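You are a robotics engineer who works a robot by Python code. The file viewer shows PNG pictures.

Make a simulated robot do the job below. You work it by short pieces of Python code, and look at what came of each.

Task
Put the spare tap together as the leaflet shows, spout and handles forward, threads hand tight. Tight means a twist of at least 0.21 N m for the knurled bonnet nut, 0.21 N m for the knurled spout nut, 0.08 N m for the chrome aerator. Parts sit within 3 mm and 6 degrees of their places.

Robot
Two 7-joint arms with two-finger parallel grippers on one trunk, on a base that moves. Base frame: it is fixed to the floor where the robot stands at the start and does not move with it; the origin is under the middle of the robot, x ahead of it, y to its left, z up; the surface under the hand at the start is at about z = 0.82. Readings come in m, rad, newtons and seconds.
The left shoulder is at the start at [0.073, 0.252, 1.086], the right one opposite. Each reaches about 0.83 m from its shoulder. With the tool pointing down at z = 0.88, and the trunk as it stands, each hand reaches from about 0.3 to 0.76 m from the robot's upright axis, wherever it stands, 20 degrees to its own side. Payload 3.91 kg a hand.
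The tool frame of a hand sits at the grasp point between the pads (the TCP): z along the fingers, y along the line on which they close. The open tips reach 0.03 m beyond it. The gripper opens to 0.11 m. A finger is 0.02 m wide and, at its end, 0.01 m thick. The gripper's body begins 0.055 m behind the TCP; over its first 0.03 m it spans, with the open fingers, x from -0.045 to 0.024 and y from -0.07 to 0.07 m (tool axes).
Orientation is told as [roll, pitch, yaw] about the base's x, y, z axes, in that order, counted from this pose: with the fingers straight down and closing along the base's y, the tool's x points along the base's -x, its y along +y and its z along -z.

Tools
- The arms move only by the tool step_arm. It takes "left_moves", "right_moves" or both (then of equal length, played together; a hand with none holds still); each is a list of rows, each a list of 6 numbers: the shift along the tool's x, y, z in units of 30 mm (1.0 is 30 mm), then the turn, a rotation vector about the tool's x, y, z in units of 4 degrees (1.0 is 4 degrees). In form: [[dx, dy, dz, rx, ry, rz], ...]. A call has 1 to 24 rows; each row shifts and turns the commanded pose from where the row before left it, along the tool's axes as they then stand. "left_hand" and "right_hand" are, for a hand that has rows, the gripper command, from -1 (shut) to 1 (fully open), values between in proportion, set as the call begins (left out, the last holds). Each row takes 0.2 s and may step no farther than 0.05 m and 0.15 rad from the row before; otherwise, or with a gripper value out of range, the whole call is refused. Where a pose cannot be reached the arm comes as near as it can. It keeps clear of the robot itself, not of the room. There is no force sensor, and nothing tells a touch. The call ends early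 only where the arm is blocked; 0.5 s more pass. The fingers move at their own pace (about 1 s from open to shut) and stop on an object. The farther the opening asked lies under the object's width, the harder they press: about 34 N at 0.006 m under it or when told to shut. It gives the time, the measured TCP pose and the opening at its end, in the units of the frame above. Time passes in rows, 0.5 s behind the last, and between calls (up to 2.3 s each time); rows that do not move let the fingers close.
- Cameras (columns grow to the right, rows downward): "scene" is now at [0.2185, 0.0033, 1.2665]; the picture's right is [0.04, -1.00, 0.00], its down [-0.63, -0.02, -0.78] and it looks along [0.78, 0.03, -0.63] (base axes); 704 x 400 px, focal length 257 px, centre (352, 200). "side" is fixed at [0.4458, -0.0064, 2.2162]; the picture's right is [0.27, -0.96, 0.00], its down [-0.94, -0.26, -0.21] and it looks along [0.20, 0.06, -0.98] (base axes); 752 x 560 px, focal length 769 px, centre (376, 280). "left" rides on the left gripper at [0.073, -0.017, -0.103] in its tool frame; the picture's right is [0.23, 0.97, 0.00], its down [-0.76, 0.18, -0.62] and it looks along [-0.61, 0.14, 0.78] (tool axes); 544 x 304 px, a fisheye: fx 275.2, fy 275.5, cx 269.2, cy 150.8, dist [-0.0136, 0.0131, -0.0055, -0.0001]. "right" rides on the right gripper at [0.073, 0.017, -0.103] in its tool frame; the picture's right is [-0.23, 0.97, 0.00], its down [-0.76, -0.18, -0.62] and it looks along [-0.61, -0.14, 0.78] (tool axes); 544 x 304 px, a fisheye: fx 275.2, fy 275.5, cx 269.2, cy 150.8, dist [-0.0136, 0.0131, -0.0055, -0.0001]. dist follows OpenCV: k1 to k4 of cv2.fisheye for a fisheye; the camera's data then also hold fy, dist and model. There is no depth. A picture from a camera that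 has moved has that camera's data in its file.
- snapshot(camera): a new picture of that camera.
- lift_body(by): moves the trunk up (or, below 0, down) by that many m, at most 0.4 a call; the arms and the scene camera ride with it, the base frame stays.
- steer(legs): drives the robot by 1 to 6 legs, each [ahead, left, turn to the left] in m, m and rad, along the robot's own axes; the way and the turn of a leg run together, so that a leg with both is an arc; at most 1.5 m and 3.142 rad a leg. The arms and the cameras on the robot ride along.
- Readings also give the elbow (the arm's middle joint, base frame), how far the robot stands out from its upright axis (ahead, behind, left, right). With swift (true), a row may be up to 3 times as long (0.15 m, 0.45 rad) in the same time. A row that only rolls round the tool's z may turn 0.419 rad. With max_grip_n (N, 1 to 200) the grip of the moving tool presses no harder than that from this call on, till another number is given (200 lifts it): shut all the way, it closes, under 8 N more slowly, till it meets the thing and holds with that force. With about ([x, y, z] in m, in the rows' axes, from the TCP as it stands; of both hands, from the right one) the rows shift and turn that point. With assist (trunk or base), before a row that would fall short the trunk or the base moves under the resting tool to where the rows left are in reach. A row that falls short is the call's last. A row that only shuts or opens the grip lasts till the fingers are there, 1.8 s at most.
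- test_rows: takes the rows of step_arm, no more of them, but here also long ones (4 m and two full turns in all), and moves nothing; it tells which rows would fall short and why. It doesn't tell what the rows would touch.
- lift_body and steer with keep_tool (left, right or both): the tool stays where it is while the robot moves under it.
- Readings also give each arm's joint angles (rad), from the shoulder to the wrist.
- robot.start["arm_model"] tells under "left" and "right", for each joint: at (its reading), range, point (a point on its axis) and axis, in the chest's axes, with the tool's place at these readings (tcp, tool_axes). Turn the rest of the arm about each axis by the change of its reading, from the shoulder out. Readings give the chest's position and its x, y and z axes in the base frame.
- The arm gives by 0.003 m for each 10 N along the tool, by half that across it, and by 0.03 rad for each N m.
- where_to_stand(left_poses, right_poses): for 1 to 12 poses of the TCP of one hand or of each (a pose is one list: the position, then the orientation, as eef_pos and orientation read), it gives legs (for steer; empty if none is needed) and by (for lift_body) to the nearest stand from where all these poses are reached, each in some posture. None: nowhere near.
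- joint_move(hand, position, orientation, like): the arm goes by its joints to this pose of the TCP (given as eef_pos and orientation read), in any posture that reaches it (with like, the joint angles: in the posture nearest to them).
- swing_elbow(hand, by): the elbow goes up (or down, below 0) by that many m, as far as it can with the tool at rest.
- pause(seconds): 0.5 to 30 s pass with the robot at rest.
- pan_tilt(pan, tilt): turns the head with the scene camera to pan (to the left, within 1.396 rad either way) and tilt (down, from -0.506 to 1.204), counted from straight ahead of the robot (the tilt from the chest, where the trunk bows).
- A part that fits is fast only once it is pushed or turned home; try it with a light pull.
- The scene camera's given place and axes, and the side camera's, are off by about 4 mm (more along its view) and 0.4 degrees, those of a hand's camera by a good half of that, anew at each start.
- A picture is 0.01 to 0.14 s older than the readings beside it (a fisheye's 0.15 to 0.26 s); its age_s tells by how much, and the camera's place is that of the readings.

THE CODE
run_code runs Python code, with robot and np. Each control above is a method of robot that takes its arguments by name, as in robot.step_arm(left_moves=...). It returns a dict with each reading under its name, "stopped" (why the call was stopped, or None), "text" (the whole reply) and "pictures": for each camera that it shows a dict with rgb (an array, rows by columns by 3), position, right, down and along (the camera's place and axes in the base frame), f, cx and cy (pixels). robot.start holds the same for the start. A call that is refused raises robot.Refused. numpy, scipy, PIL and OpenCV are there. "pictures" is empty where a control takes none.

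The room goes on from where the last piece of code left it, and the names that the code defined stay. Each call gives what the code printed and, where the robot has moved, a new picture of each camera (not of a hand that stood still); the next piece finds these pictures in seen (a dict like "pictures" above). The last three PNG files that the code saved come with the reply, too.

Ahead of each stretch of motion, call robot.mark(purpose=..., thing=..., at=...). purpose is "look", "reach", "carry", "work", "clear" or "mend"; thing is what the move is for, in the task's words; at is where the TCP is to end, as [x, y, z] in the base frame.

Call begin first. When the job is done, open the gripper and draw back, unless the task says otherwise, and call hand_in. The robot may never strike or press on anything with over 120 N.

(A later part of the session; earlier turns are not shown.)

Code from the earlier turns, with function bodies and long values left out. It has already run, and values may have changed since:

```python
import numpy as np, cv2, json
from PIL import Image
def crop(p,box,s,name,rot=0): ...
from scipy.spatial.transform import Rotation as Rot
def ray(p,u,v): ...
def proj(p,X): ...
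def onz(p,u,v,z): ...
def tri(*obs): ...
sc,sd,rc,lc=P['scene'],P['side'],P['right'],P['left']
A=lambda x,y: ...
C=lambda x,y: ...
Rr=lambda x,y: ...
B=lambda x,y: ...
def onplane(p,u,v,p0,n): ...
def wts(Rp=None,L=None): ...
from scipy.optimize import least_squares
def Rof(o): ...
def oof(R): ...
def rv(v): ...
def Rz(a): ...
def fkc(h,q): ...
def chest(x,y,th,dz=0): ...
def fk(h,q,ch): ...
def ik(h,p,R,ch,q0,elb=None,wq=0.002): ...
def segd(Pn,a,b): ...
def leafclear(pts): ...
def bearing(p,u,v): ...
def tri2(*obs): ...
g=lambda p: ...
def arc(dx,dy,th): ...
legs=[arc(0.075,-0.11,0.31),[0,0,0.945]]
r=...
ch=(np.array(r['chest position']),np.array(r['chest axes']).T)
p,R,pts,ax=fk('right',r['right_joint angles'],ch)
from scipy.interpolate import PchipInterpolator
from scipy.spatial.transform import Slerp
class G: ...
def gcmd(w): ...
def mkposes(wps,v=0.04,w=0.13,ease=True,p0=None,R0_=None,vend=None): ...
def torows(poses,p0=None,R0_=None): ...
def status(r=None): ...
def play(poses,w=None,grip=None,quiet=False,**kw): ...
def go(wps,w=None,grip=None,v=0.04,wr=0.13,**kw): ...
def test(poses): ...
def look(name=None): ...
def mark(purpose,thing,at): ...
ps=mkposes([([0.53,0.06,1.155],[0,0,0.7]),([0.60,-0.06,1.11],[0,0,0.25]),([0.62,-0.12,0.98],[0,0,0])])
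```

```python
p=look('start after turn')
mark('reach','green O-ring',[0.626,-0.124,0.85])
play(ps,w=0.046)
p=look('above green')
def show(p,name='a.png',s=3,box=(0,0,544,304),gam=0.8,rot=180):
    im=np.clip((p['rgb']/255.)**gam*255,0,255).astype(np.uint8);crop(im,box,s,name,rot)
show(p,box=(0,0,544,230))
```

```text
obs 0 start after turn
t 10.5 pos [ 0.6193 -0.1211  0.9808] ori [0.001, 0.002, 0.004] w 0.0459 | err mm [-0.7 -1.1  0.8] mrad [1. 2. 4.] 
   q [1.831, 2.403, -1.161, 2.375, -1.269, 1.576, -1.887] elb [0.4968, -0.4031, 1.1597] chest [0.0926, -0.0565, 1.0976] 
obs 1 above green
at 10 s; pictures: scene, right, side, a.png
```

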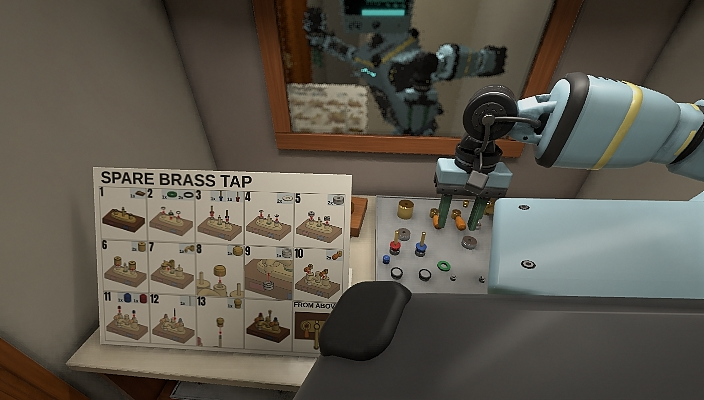

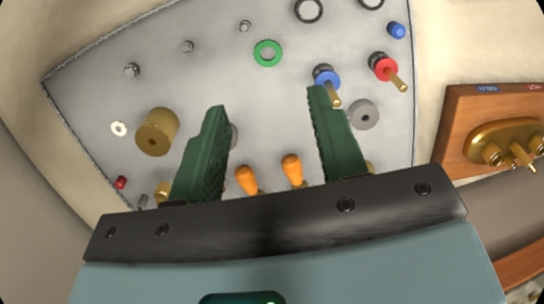

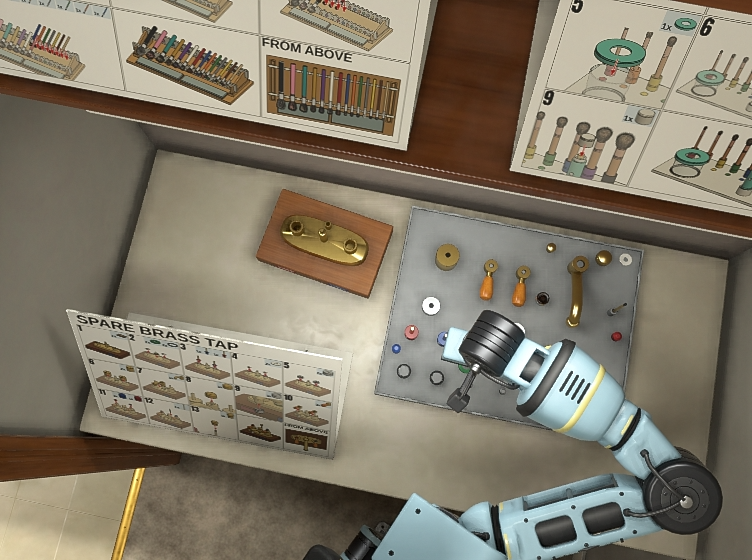

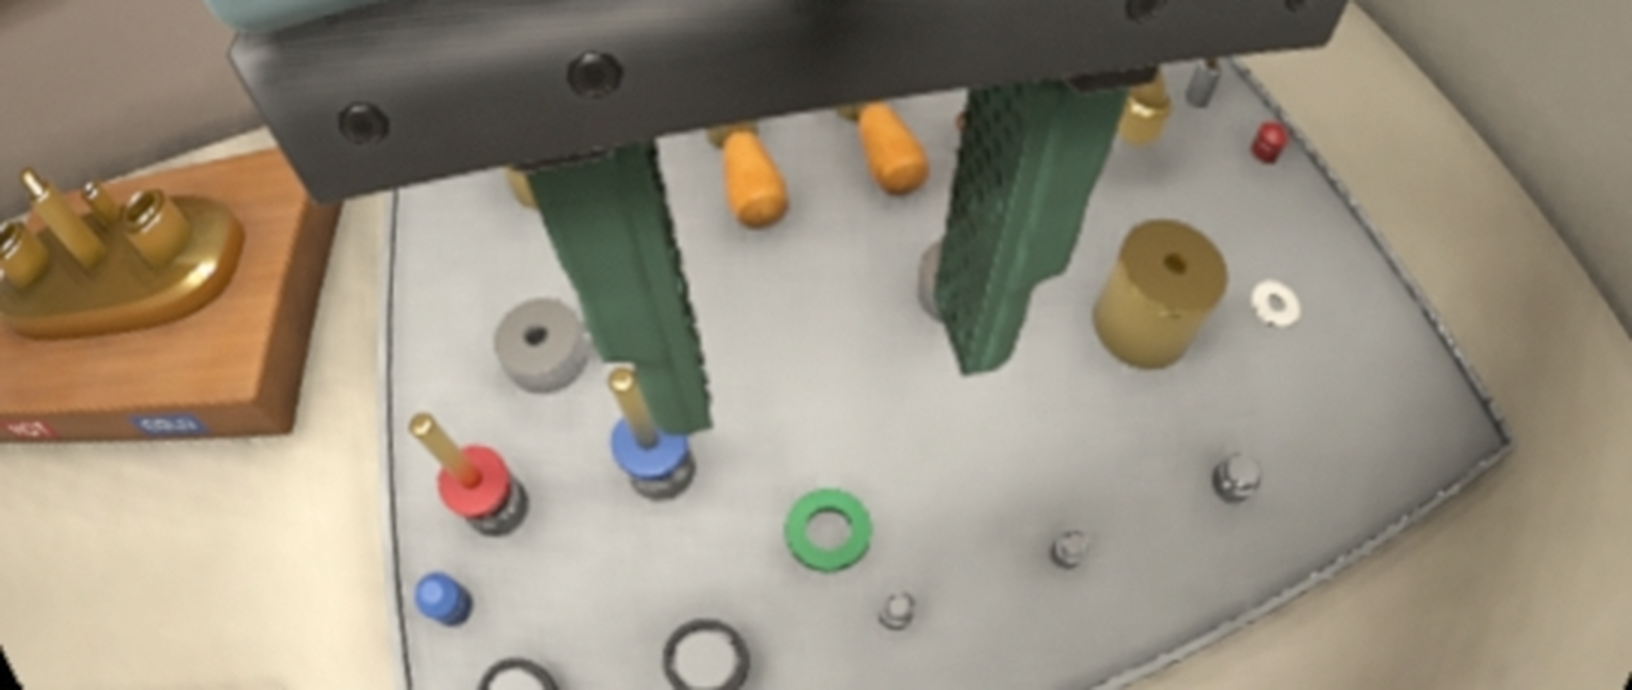

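```python
p=G.obs[1]
print(onz(p,544-828/3,230-529/3,0.825))
go([([0.626,-0.124,0.885],[0,0,0])])
p=look('pre green')
show(p,box=(0,0,544,230))
```

```text
[ 0.6286 -0.1234  0.825 ]
t 11.7 pos [ 0.6272 -0.1254  0.8858] ori [0.001, 0.002, 0.006] w 0.0459 | err mm [ 1.2 -1.4  0.8] mrad [1. 2. 6.] 
   q [1.824, 2.372, -1.51, 2.389, -1.529, 1.328, -1.883] elb [0.5088, -0.3978, 1.1472] chest [0.092, -0.056, 1.0953] 
obs 2 pre green
at 12 s; pictures: scene, right, side, a.png
```

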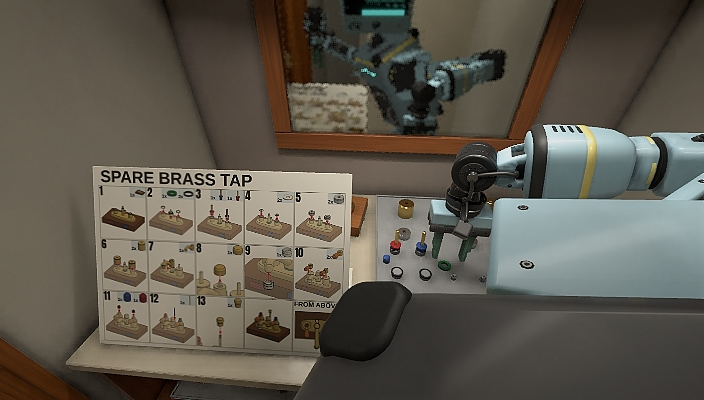

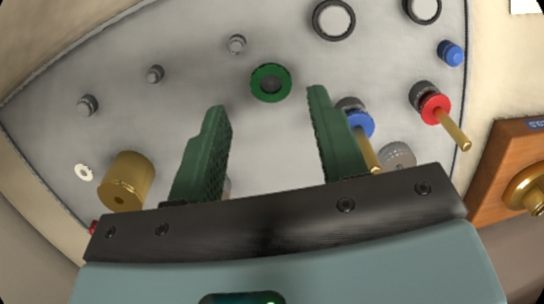

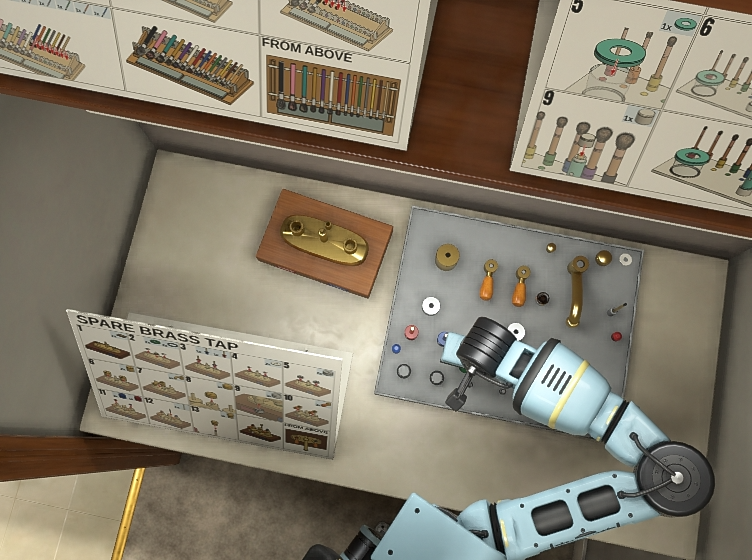

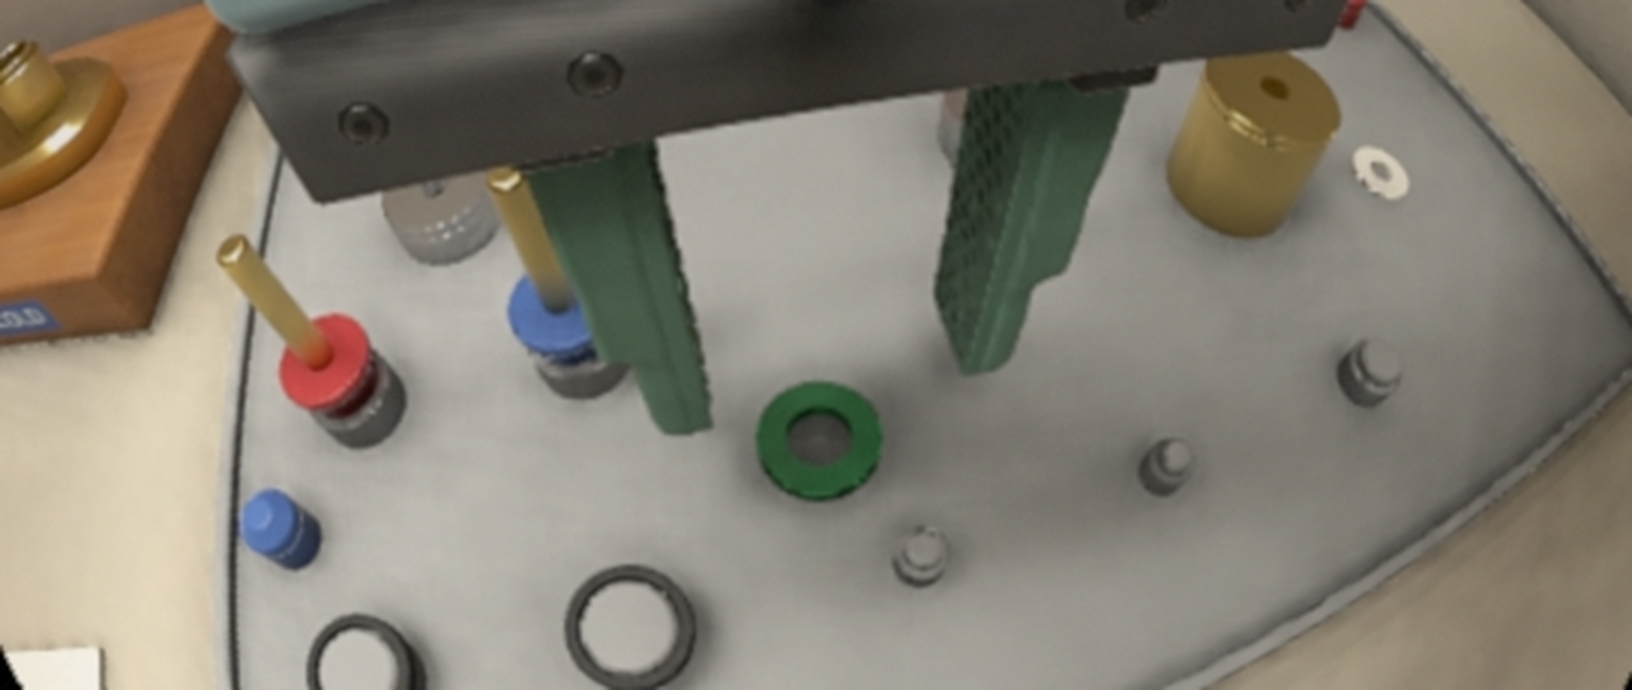

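```python
from PIL import ImageDraw
def camtool(p):
    Rc=np.stack([p['right'],p['down'],p['along']],1);return p['R'].T@(p['position']-p['tcp']),p['R'].T@Rc
for p in G.obs: print(*camtool(p))
def view(p,box,s,name,pts=(),lines=(),gam=0.75,flip=True,grid=10,ret=False):
    x0,y0,x1,y1=[int(round(b)) for b in box]
    a=np.clip((p['rgb']/255.)**gam*255,0,255).astype(np.uint8)
    im=Image.fromarray(a).crop((x0,y0,x1,y1));W,H=int((x1-x0)*s),int((y1-y0)*s)
    im=im.resize((W,H),Image.BICUBIC)
    if flip: im=im.rotate(180)
    def tf(u,v):
        x,y=(u+0.5-x0)*s,(v+0.5-y0)*s
        return (W-x,H-y) if flip else (x,y)
    d=ImageDraw.Draw(im)
    if grid:
        for u in range((x0//grid+1)*grid,x1,grid):
            x,_=tf(u,y0);d.line([x,0,x,8],fill=(255,255,0));d.text((x+2,8),str(u),fill=(255,255,0))
        for v in range((y0//grid+1)*grid,y1,grid):
            _,y=tf(x0,v);d.line([0,y,8,y],fill=(255,255,0));d.text((10,y-5),str(v),fill=(255,255,0))
    for q in pts:
        x,y=tf(q[0],q[1]);c=q[2] if len(q)>2 else (255,0,255);d.line([x-5,y,x+5,y],fill=c);d.line([x,y-5,x,y+5],fill=c)
    cols=[(255,0,255),(0,255,255),(255,255,0),(255,80,0),(0,255,0),(255,255,255)]
    for i,L in enumerate(lines):
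        for q in L:
            x,y=tf(*q);d.ellipse([x-1,y-1,x+1,y+1],fill=cols[i%6])
    G.lastview=(x0,y0,W,H,s,flip)
    if ret: return im
    im.save(name)
def unview(x,y,lv=None):
    x0,y0,W,H,s,flip=lv or G.lastview
    if flip: x,y=W-x,H-y
    return (x/s+x0-0.5,y/s+y0-0.5)
def tw(p,X): return p['tcp']+np.atleast_2d(X)@p['R'].T
for i,n,box,s in ((0,'a.png',(130,60,430,180),5),(2,'b.png',(180,55,360,165),9)):
    p=G.obs[i];w=p['w']/2
    X=[[x,sg*(w+t),z] for sg in (1,-1) for x in (-0.01,0.01) for t in (0,0.01) for z in (0.03,)]
    view(p,box,s,n,pts=[tuple(q) for q in proj(p,tw(p,X))],gam=0.55)
```

```text
[ 0.0731  0.0174 -0.1028] [[-0.2272 -0.7622 -0.6062]
 [ 0.9738 -0.1772 -0.1422]
 [ 0.0009 -0.6226  0.7825]]
[ 0.0732  0.0187 -0.102 ] [[-0.2297 -0.7611 -0.6066]
 [ 0.9733 -0.1785 -0.1444]
 [ 0.0016 -0.6236  0.7817]]
[ 0.0718  0.019  -0.1012] [[-0.2302 -0.7617 -0.6056]
 [ 0.9731 -0.1789 -0.1451]
 [ 0.0023 -0.6228  0.7824]]
at 12 s; pictures: a.png, b.png
```

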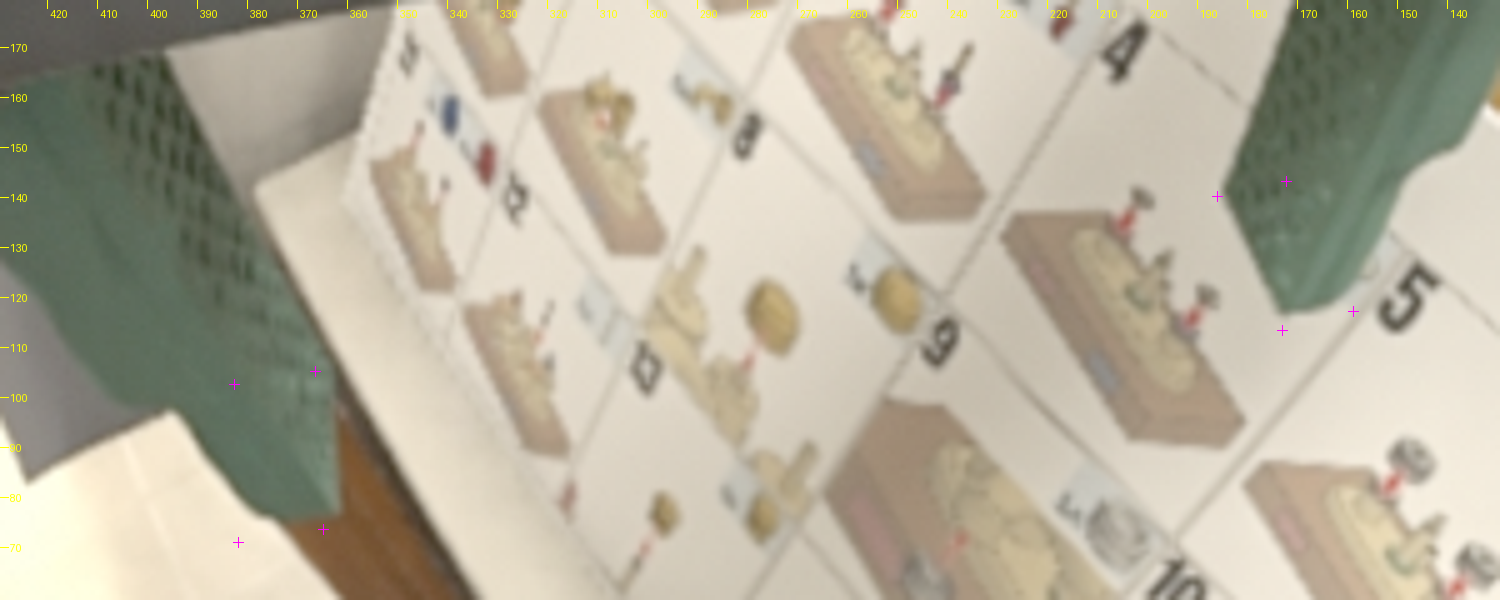

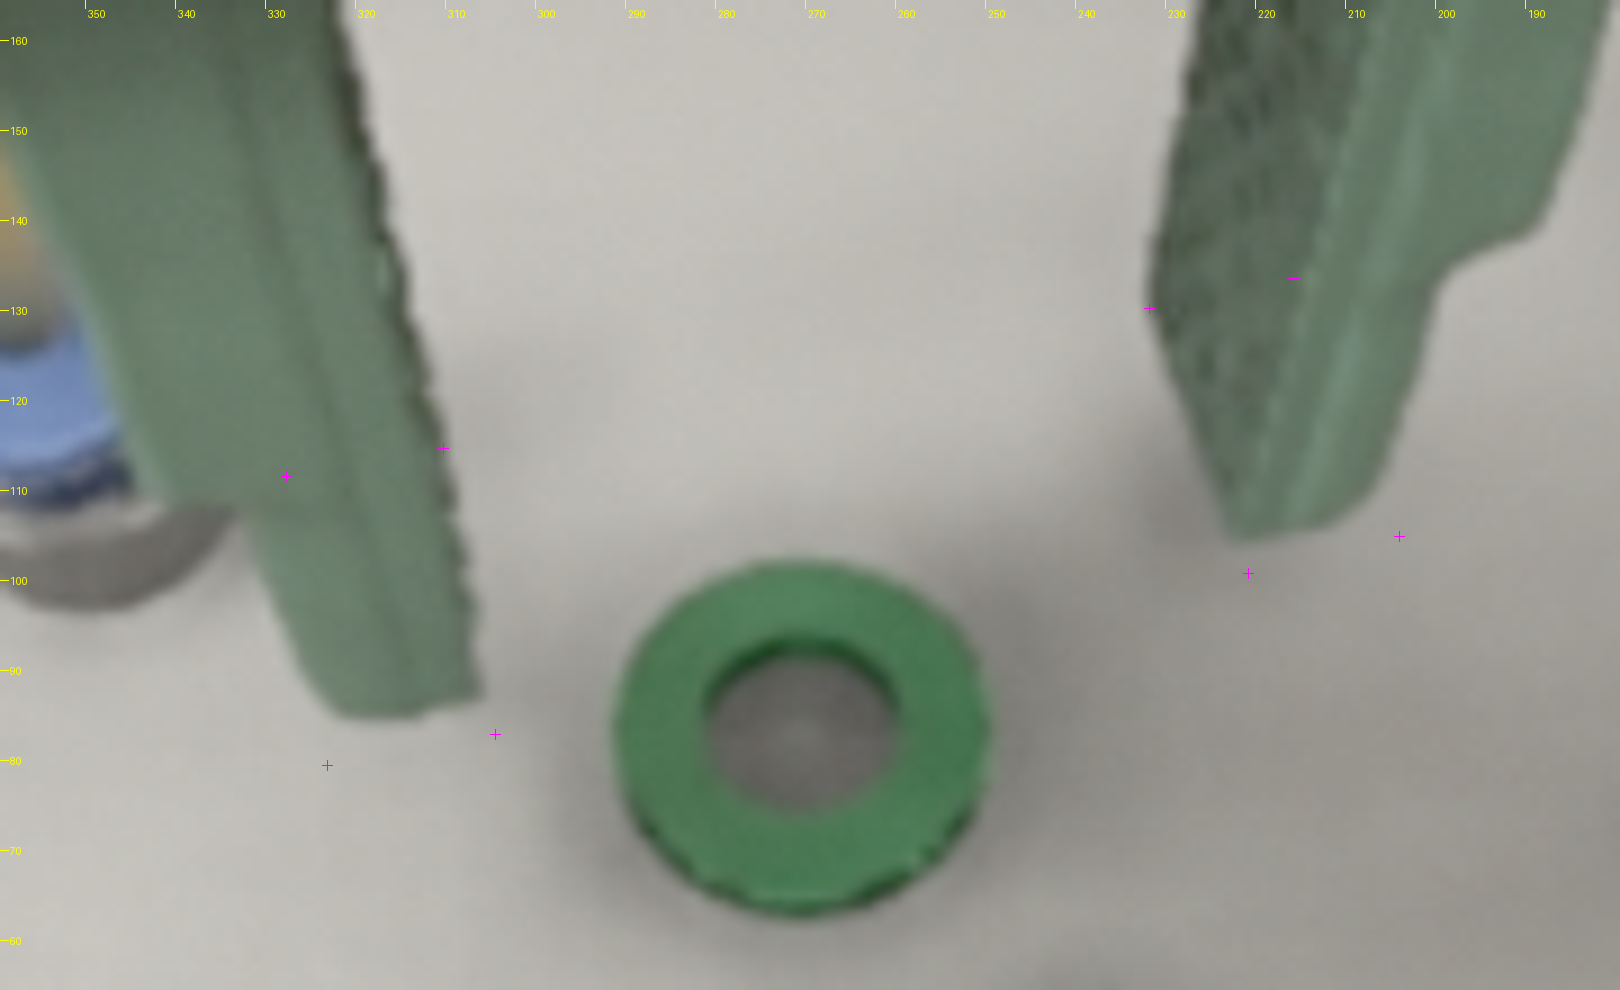

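```python
for i in range(3):
    r=robot.snapshot(camera='right');p=r['pictures']['right']
    print(r.keys() if i==0 else '',r.get('t'),r.get('right_eef_pos'),r.get('right_orientation'),p['position'],p['right'],p['along'],p['age_s'])
print(r['text'])
print(seen['right']['position'],G.obs[2]['position'])
print(np.abs(p['rgb'].astype(int)-G.obs[2]['rgb']).mean())
for p in (rc,)+tuple(G.obs): print(p['position'],p['right'],p['down'],p['along'])
```

```text
dict_keys(['stopped', 'text', 'taken', 'pictures']) None None None [ 0.5555 -0.1069  0.9872] [ 0.2244  0.9745 -0.0018] [ 0.6049 -0.1407 -0.7838] 0.213
 None None None [ 0.5555 -0.1069  0.9872] [ 0.2244  0.9745 -0.0018] [ 0.6049 -0.1407 -0.7838] 0.213
 None None None [ 0.5555 -0.1069  0.9872] [ 0.2244  0.9745 -0.0018] [ 0.6049 -0.1407 -0.7838] 0.213
taken
[ 0.5555 -0.1069  0.9872] [ 0.5555 -0.1069  0.9872]
22.314166908539733
[ 0.2997 -0.1989  1.2567] [ 0.2267  0.974  -0.0008] [ 0.7609 -0.1766  0.6244] [ 0.608  -0.1422 -0.7811]
[0.3591 0.1118 1.2584] [-0.8499  0.5269 -0.0007] [0.4116 0.6648 0.6234] [ 0.329   0.5295 -0.7819]
[ 0.5462 -0.1028  1.083 ] [ 0.2258  0.9742 -0.0011] [ 0.7631 -0.1761  0.6219] [ 0.6056 -0.1412 -0.7831]
[ 0.5555 -0.1069  0.9872] [ 0.2244  0.9745 -0.0018] [ 0.764  -0.1749  0.6211] [ 0.6049 -0.1407 -0.7838]
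at 12 s; pictures: none, as the robot has not moved
```

```python
ims=[robot.snapshot(camera='right')['pictures']['right']['rgb'].astype(float) for i in range(6)]
print([round(i.mean(),1) for i in ims],G.obs[2]['rgb'].mean(),seen['right']['rgb'].mean())
print([round(np.abs(ims[i]-ims[i+1]).mean(),2) for i in range(5)])
q=dict(G.obs[2]);q['rgb']=np.mean(ims,0)
view(q,(180,55,360,165),9,'a.png',gam=0.7)
a=view(dict(rgb=rc['rgb']),(150,105,200,155),14,'',gam=0.6,ret=True,grid=5);b=view(dict(rgb=rc['rgb']),(350,65,400,115),14,'',gam=0.5,ret=True,grid=5)
def hcat(ims,name):
    W=sum(i.width for i in ims);H=max(i.height for i in ims);o=Image.new('RGB',(W,H));x=0
    for i in ims: o.paste(i,(x,0));x+=i.width
    o.save(name)
hcat([b,a],'b.png')
```

```text
[np.float64(113.9), np.float64(116.6), np.float64(130.8), np.float64(117.1), np.float64(120.0), np.float64(120.7)] 99.90500838493293 118.61527871839526
[np.float64(2.72), np.float64(14.22), np.float64(13.78), np.float64(2.91), np.float64(1.05)]
at 12 s; pictures: a.png, b.png
```

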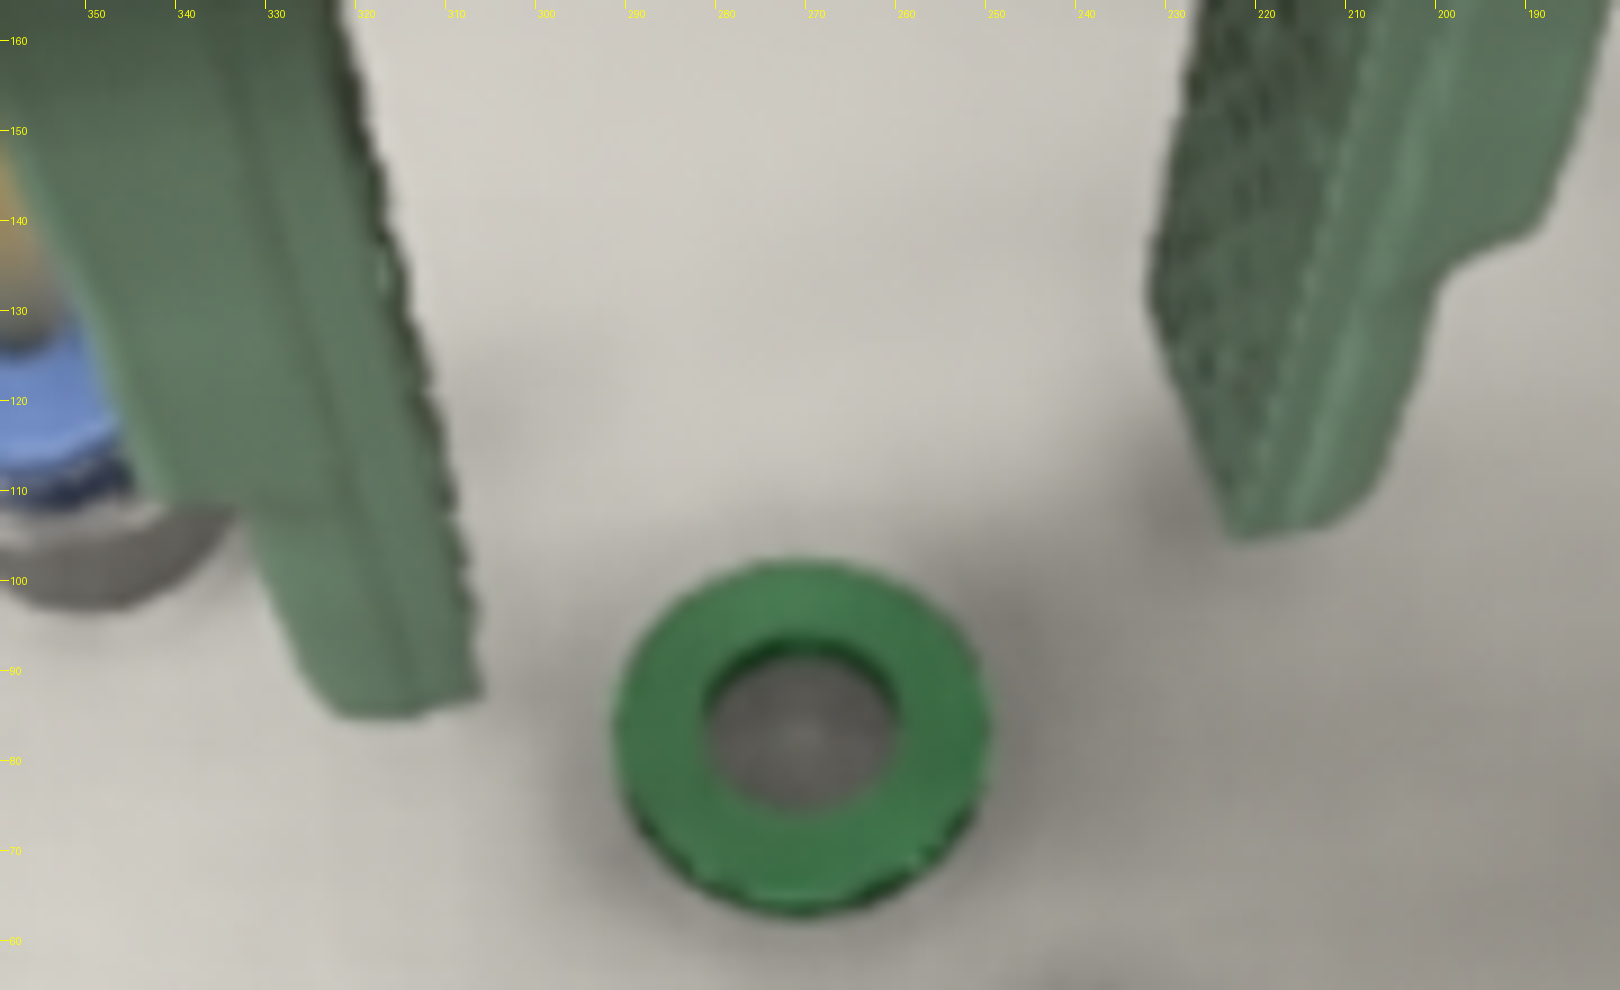

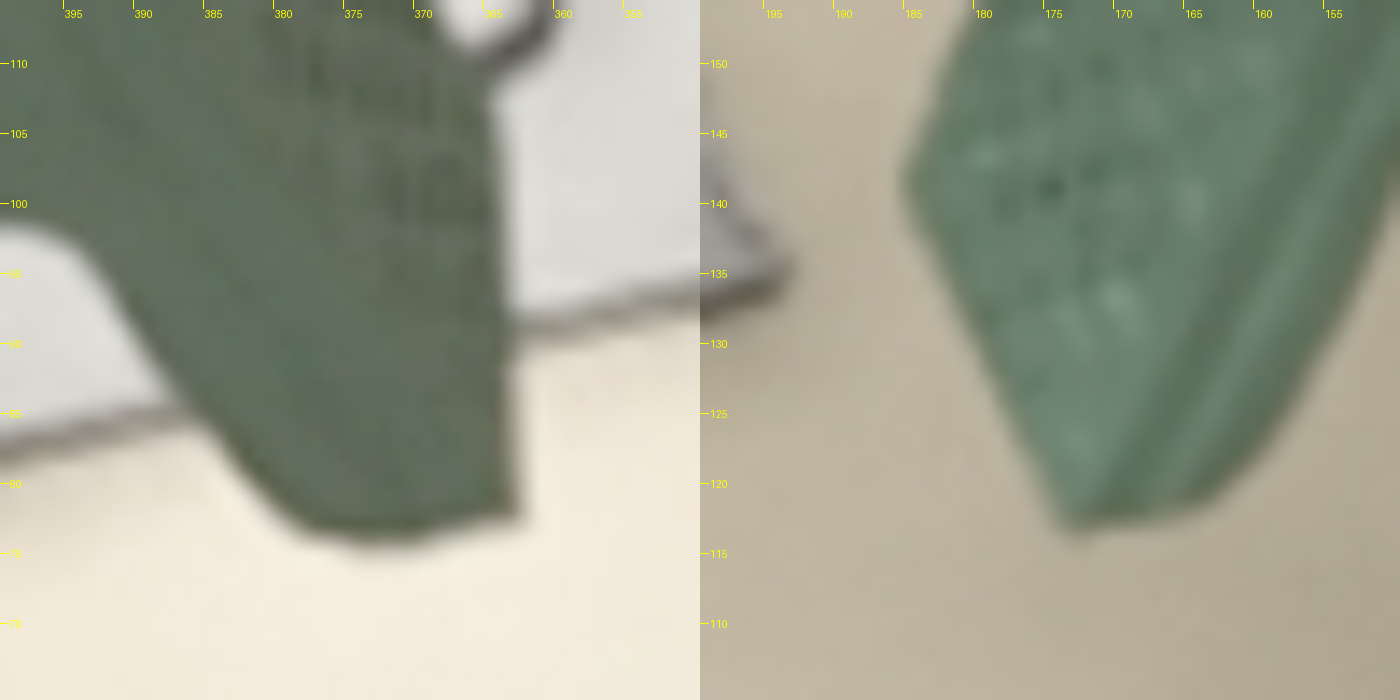

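```python
HE0_t=np.array([0.073,0.017,-0.103])
al=np.array([-0.6066,-0.1415,0.7823]);al/=np.linalg.norm(al);rt=np.array([-0.2272,0.9738,0.0]);rt-=al*(rt@al);rt/=np.linalg.norm(rt)
HE0_R=np.stack([rt,np.cross(al,rt),al],1)
INTR={k:rc[k] for k in ('f','fy','cx','cy','dist','model')}
def mkcam(t,Rc,base=INTR):
    d=dict(base);d.update(position=np.array(t),right=Rc[:,0],down=Rc[:,1],along=Rc[:,2]);return d
FING=[(0.11,1,1,362,77),(0.11,1,-1,364.3,106),(0.11,-1,1,173.3,116),(0.11,-1,-1,185.3,141.3),(0.0459,1,1,305.7,86.7),(0.0459,-1,1,222.8,103.8),(0.0459,-1,-1,232.2,130.5)]
def fres(x):
    c=mkcam(HE0_t+x[:3],HE0_R@rv(x[3:6]));r=[]
    for w,sy,sx,u,v in FING: r+=list((proj(c,[sx*x[6],sy*(w/2+x[7]),0.03])-[u,v])/0.5)
    return np.array(r+list(x[:3]/0.002)+list(x[3:6]/0.003)+[x[7]/0.0005])
s=least_squares(fres,[0,0,0,0,0,0,0.01,0]);print(s.x,s.fun.round(1))
def tcpfromcam(p):
    Rc=np.stack([p['right'],p['down'],p['along']],1);R=Rc@HE0_R.T;R=Rot.from_matrix(R).as_matrix();return p['position']-R@HE0_t,R
for p in G.obs:
    t,R=tcpfromcam(p);print(t,oof(R),'|',p['tcp'],oof(p['R']),'|',p['cp'],oof(p['cR']))
view(G.obs[1],(30,0,290,140),6,'a.png');view(G.obs[1],(284,0,544,200),6,'b.png');view(G.obs[2],(284,0,544,200),6,'c.png')
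```

```text
[ 0.0021  0.0016 -0.0017  0.0006  0.0002 -0.0002  0.0094  0.0004] [ 0.8 -0.3 -0.5  0.1 -0.5  0.4 -0.7 -0.9 -0.5 -0.1  0.2  0.3  1.2  0.5  1.1  0.8 -0.8  0.2  0.1 -0.1  0.8]
[0.3987 0.1755 1.1554] [-0.0009 -0.0005  1.245 ] | [0.399  0.1756 1.1557] [ 0.    -0.001  1.245] | [0.399  0.1756 1.1557] [ 0.    -0.001  1.245]
[ 0.6191 -0.1198  0.9799] [-0.0008  0.0015  0.0015] | [ 0.6193 -0.1211  0.9808] [0.001 0.002 0.004] | [ 0.62 -0.12  0.98] [0. 0. 0.]
[ 0.6283 -0.1238  0.884 ] [-0.0012  0.0027  0.0028] | [ 0.6272 -0.1254  0.8858] [0.001 0.002 0.006] | [ 0.626 -0.124  0.885] [0. 0. 0.]
at 12 s; pictures: a.png, b.png, c.png
```

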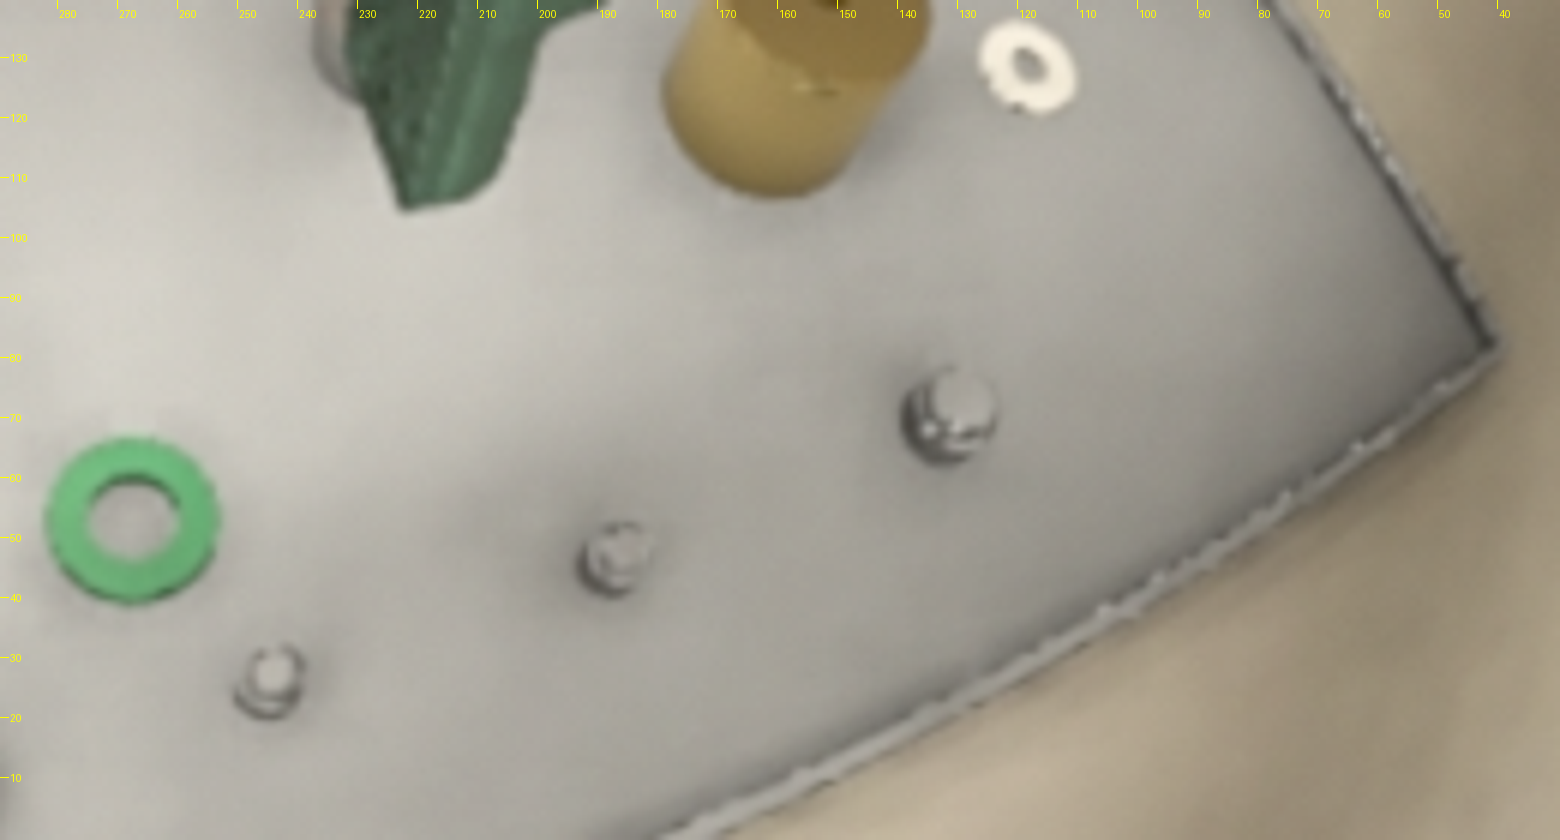

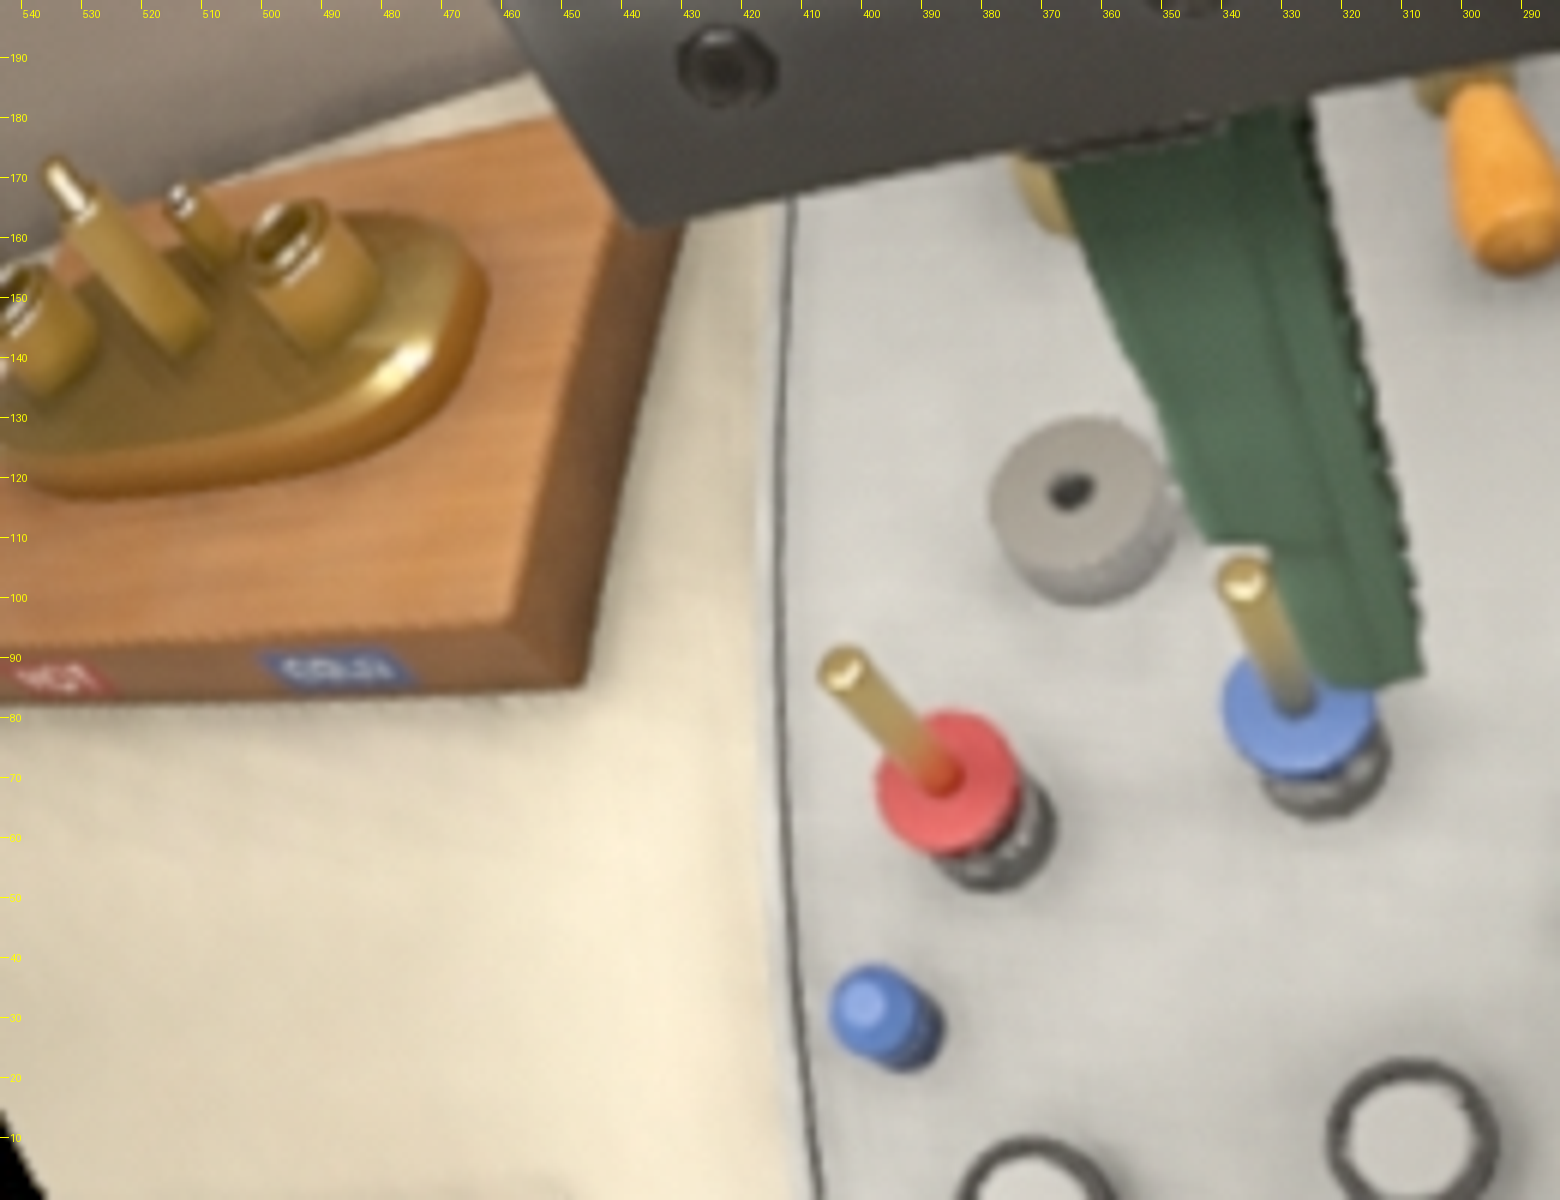

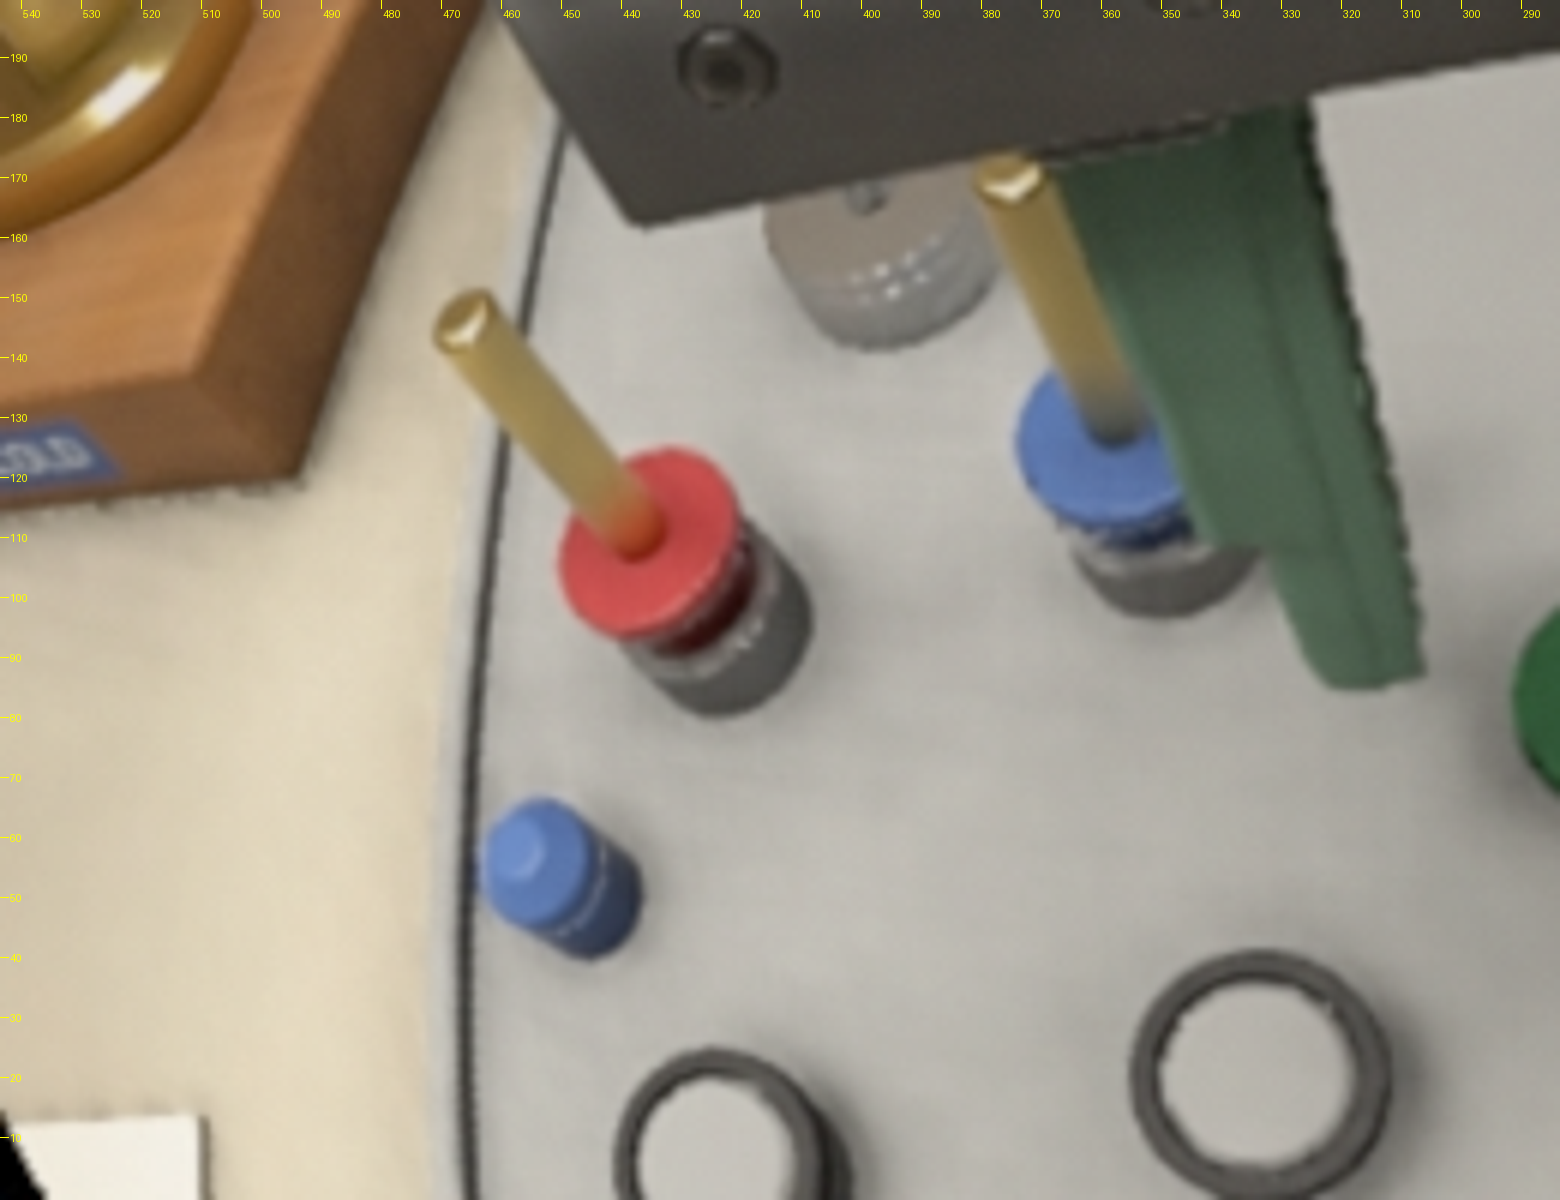

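```python
for i in range(3):
    r=robot.pause(seconds=0.5);G.r=r;status()
    p=robot.snapshot(camera='right')['pictures']['right'];t,R=tcpfromcam(p);print('   cam',t,oof(R))
    a=cv2.cvtColor(p['rgb'],cv2.COLOR_RGB2GRAY).astype(np.float32)[10:110,240:360];b=cv2.cvtColor(G.obs[2]['rgb'],cv2.COLOR_RGB2GRAY).astype(np.float32)[10:110,240:360]
    m=(p['rgb'][55:110,240:298,1].astype(float)-p['rgb'][55:110,240:298,0]>18);print('   ring centroid',np.argwhere(m).mean(0)[::-1]+[240,55])
p=G.obs[2];m=(p['rgb'][55:110,240:298,1].astype(float)-p['rgb'][55:110,240:298,0]>18);print('   ring centroid',np.argwhere(m).mean(0)[::-1]+[240,55])
```

```text
t 12.2 pos [ 0.6272 -0.1255  0.8863] ori [0.001, 0.002, 0.006] w 0.0459 | err mm [ 1.2 -1.5  1.3] mrad [1. 2. 6.] 
   q [1.824, 2.374, -1.508, 2.389, -1.527, 1.33, -1.883] elb [0.5056, -0.3985, 1.1485] chest [0.092, -0.0561, 1.0953] 
   cam [ 0.6283 -0.124   0.8845] [-0.0009  0.0016  0.0026]
   ring centroid [269.9961  85.5263]
t 12.7 pos [ 0.6273 -0.1235  0.885 ] ori [0.001, 0.002, 0.006] w 0.0459 | err mm [1.3 0.5 0. ] mrad [1. 2. 6.] 
   q [1.824, 2.374, -1.508, 2.389, -1.527, 1.33, -1.883] elb [0.5056, -0.3985, 1.1485] chest [0.092, -0.0561, 1.0953] 
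   cam [ 0.6283 -0.124   0.8846] [-0.0008  0.0015  0.0026]
   ring centroid [270.0759  85.4049]
t 13.2 pos [ 0.6274 -0.1235  0.885 ] ori [0.001, 0.002, 0.006] w 0.0459 | err mm [1.4 0.5 0. ] mrad [1. 2. 6.] 
   q [1.824, 2.374, -1.508, 2.389, -1.527, 1.33, -1.883] elb [0.5056, -0.3985, 1.1485] chest [0.092, -0.0561, 1.0953] 
   cam [ 0.6283 -0.124   0.8846] [-0.0008  0.0015  0.0025]
   ring centroid [270.0799  85.4244]
   ring centroid [270.2959  82.544 ]
at 13 s; pictures: scene, side
```

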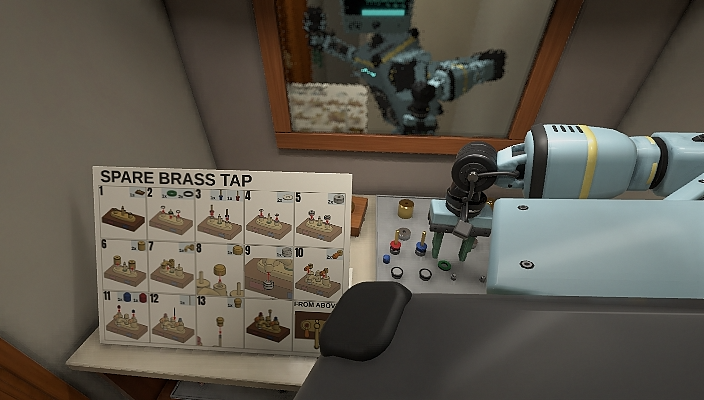

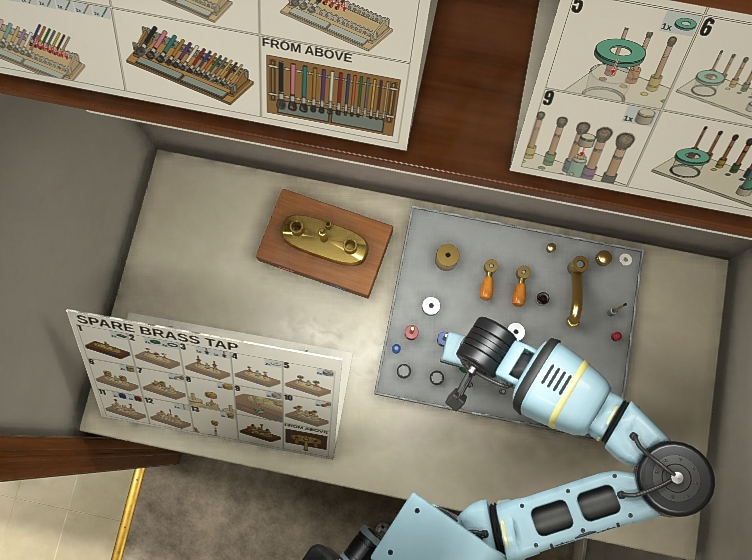

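```python
G.dt=s.x[:3].copy();G.dr=s.x[3:6].copy()
def setcam(p):
    c=mkcam(p['t']+p['Rn']@(HE0_t+G.dt),p['Rn']@HE0_R@rv(G.dr));p.update(c);return p
def wrap(p):
    p=dict(p);p['t'],p['Rn']=tcpfromcam(p);return setcam(p)
def look(name=None,wait=0.5,n=3):
    if wait: G.r=robot.pause(seconds=wait)
    ps=[robot.snapshot(camera='right')['pictures']['right'] for i in range(n)]
    p=wrap(ps[-1]);p['rgb']=np.mean([q['rgb'] for q in ps],0).round().astype(np.uint8)
    p['tcp']=np.array(G.r['right_eef_pos']);p['R']=Rof(G.r['right_orientation']);p['w']=G.r['right_width'];p['name']=name
    p['cp']=G.p.copy();p['cR']=G.R.copy()
    G.obs.append(p);print('obs',len(G.obs)-1,name,'tcp',p['t'],'ori',oof(p['Rn']),'dev mm',((p['t']-G.p)*1000).round(1),'w',p['w']);return p
G.obs=[wrap(p) for p in G.obs];rcw=wrap(rc)
p=look('pre green settled',wait=0)
view(p,(0,0,280,215),5.5,'a.png');view(p,(280,0,544,200),6,'b.png');view(rcw,(180,70,420,205),6.5,'c.png')
```

```text
obs 3 pre green settled tcp [ 0.6283 -0.124   0.8846] ori [-0.0008  0.0015  0.0025] dev mm [ 2.3 -0.  -0.4] w 0.0459
at 13 s; pictures: a.png, b.png, c.png
```

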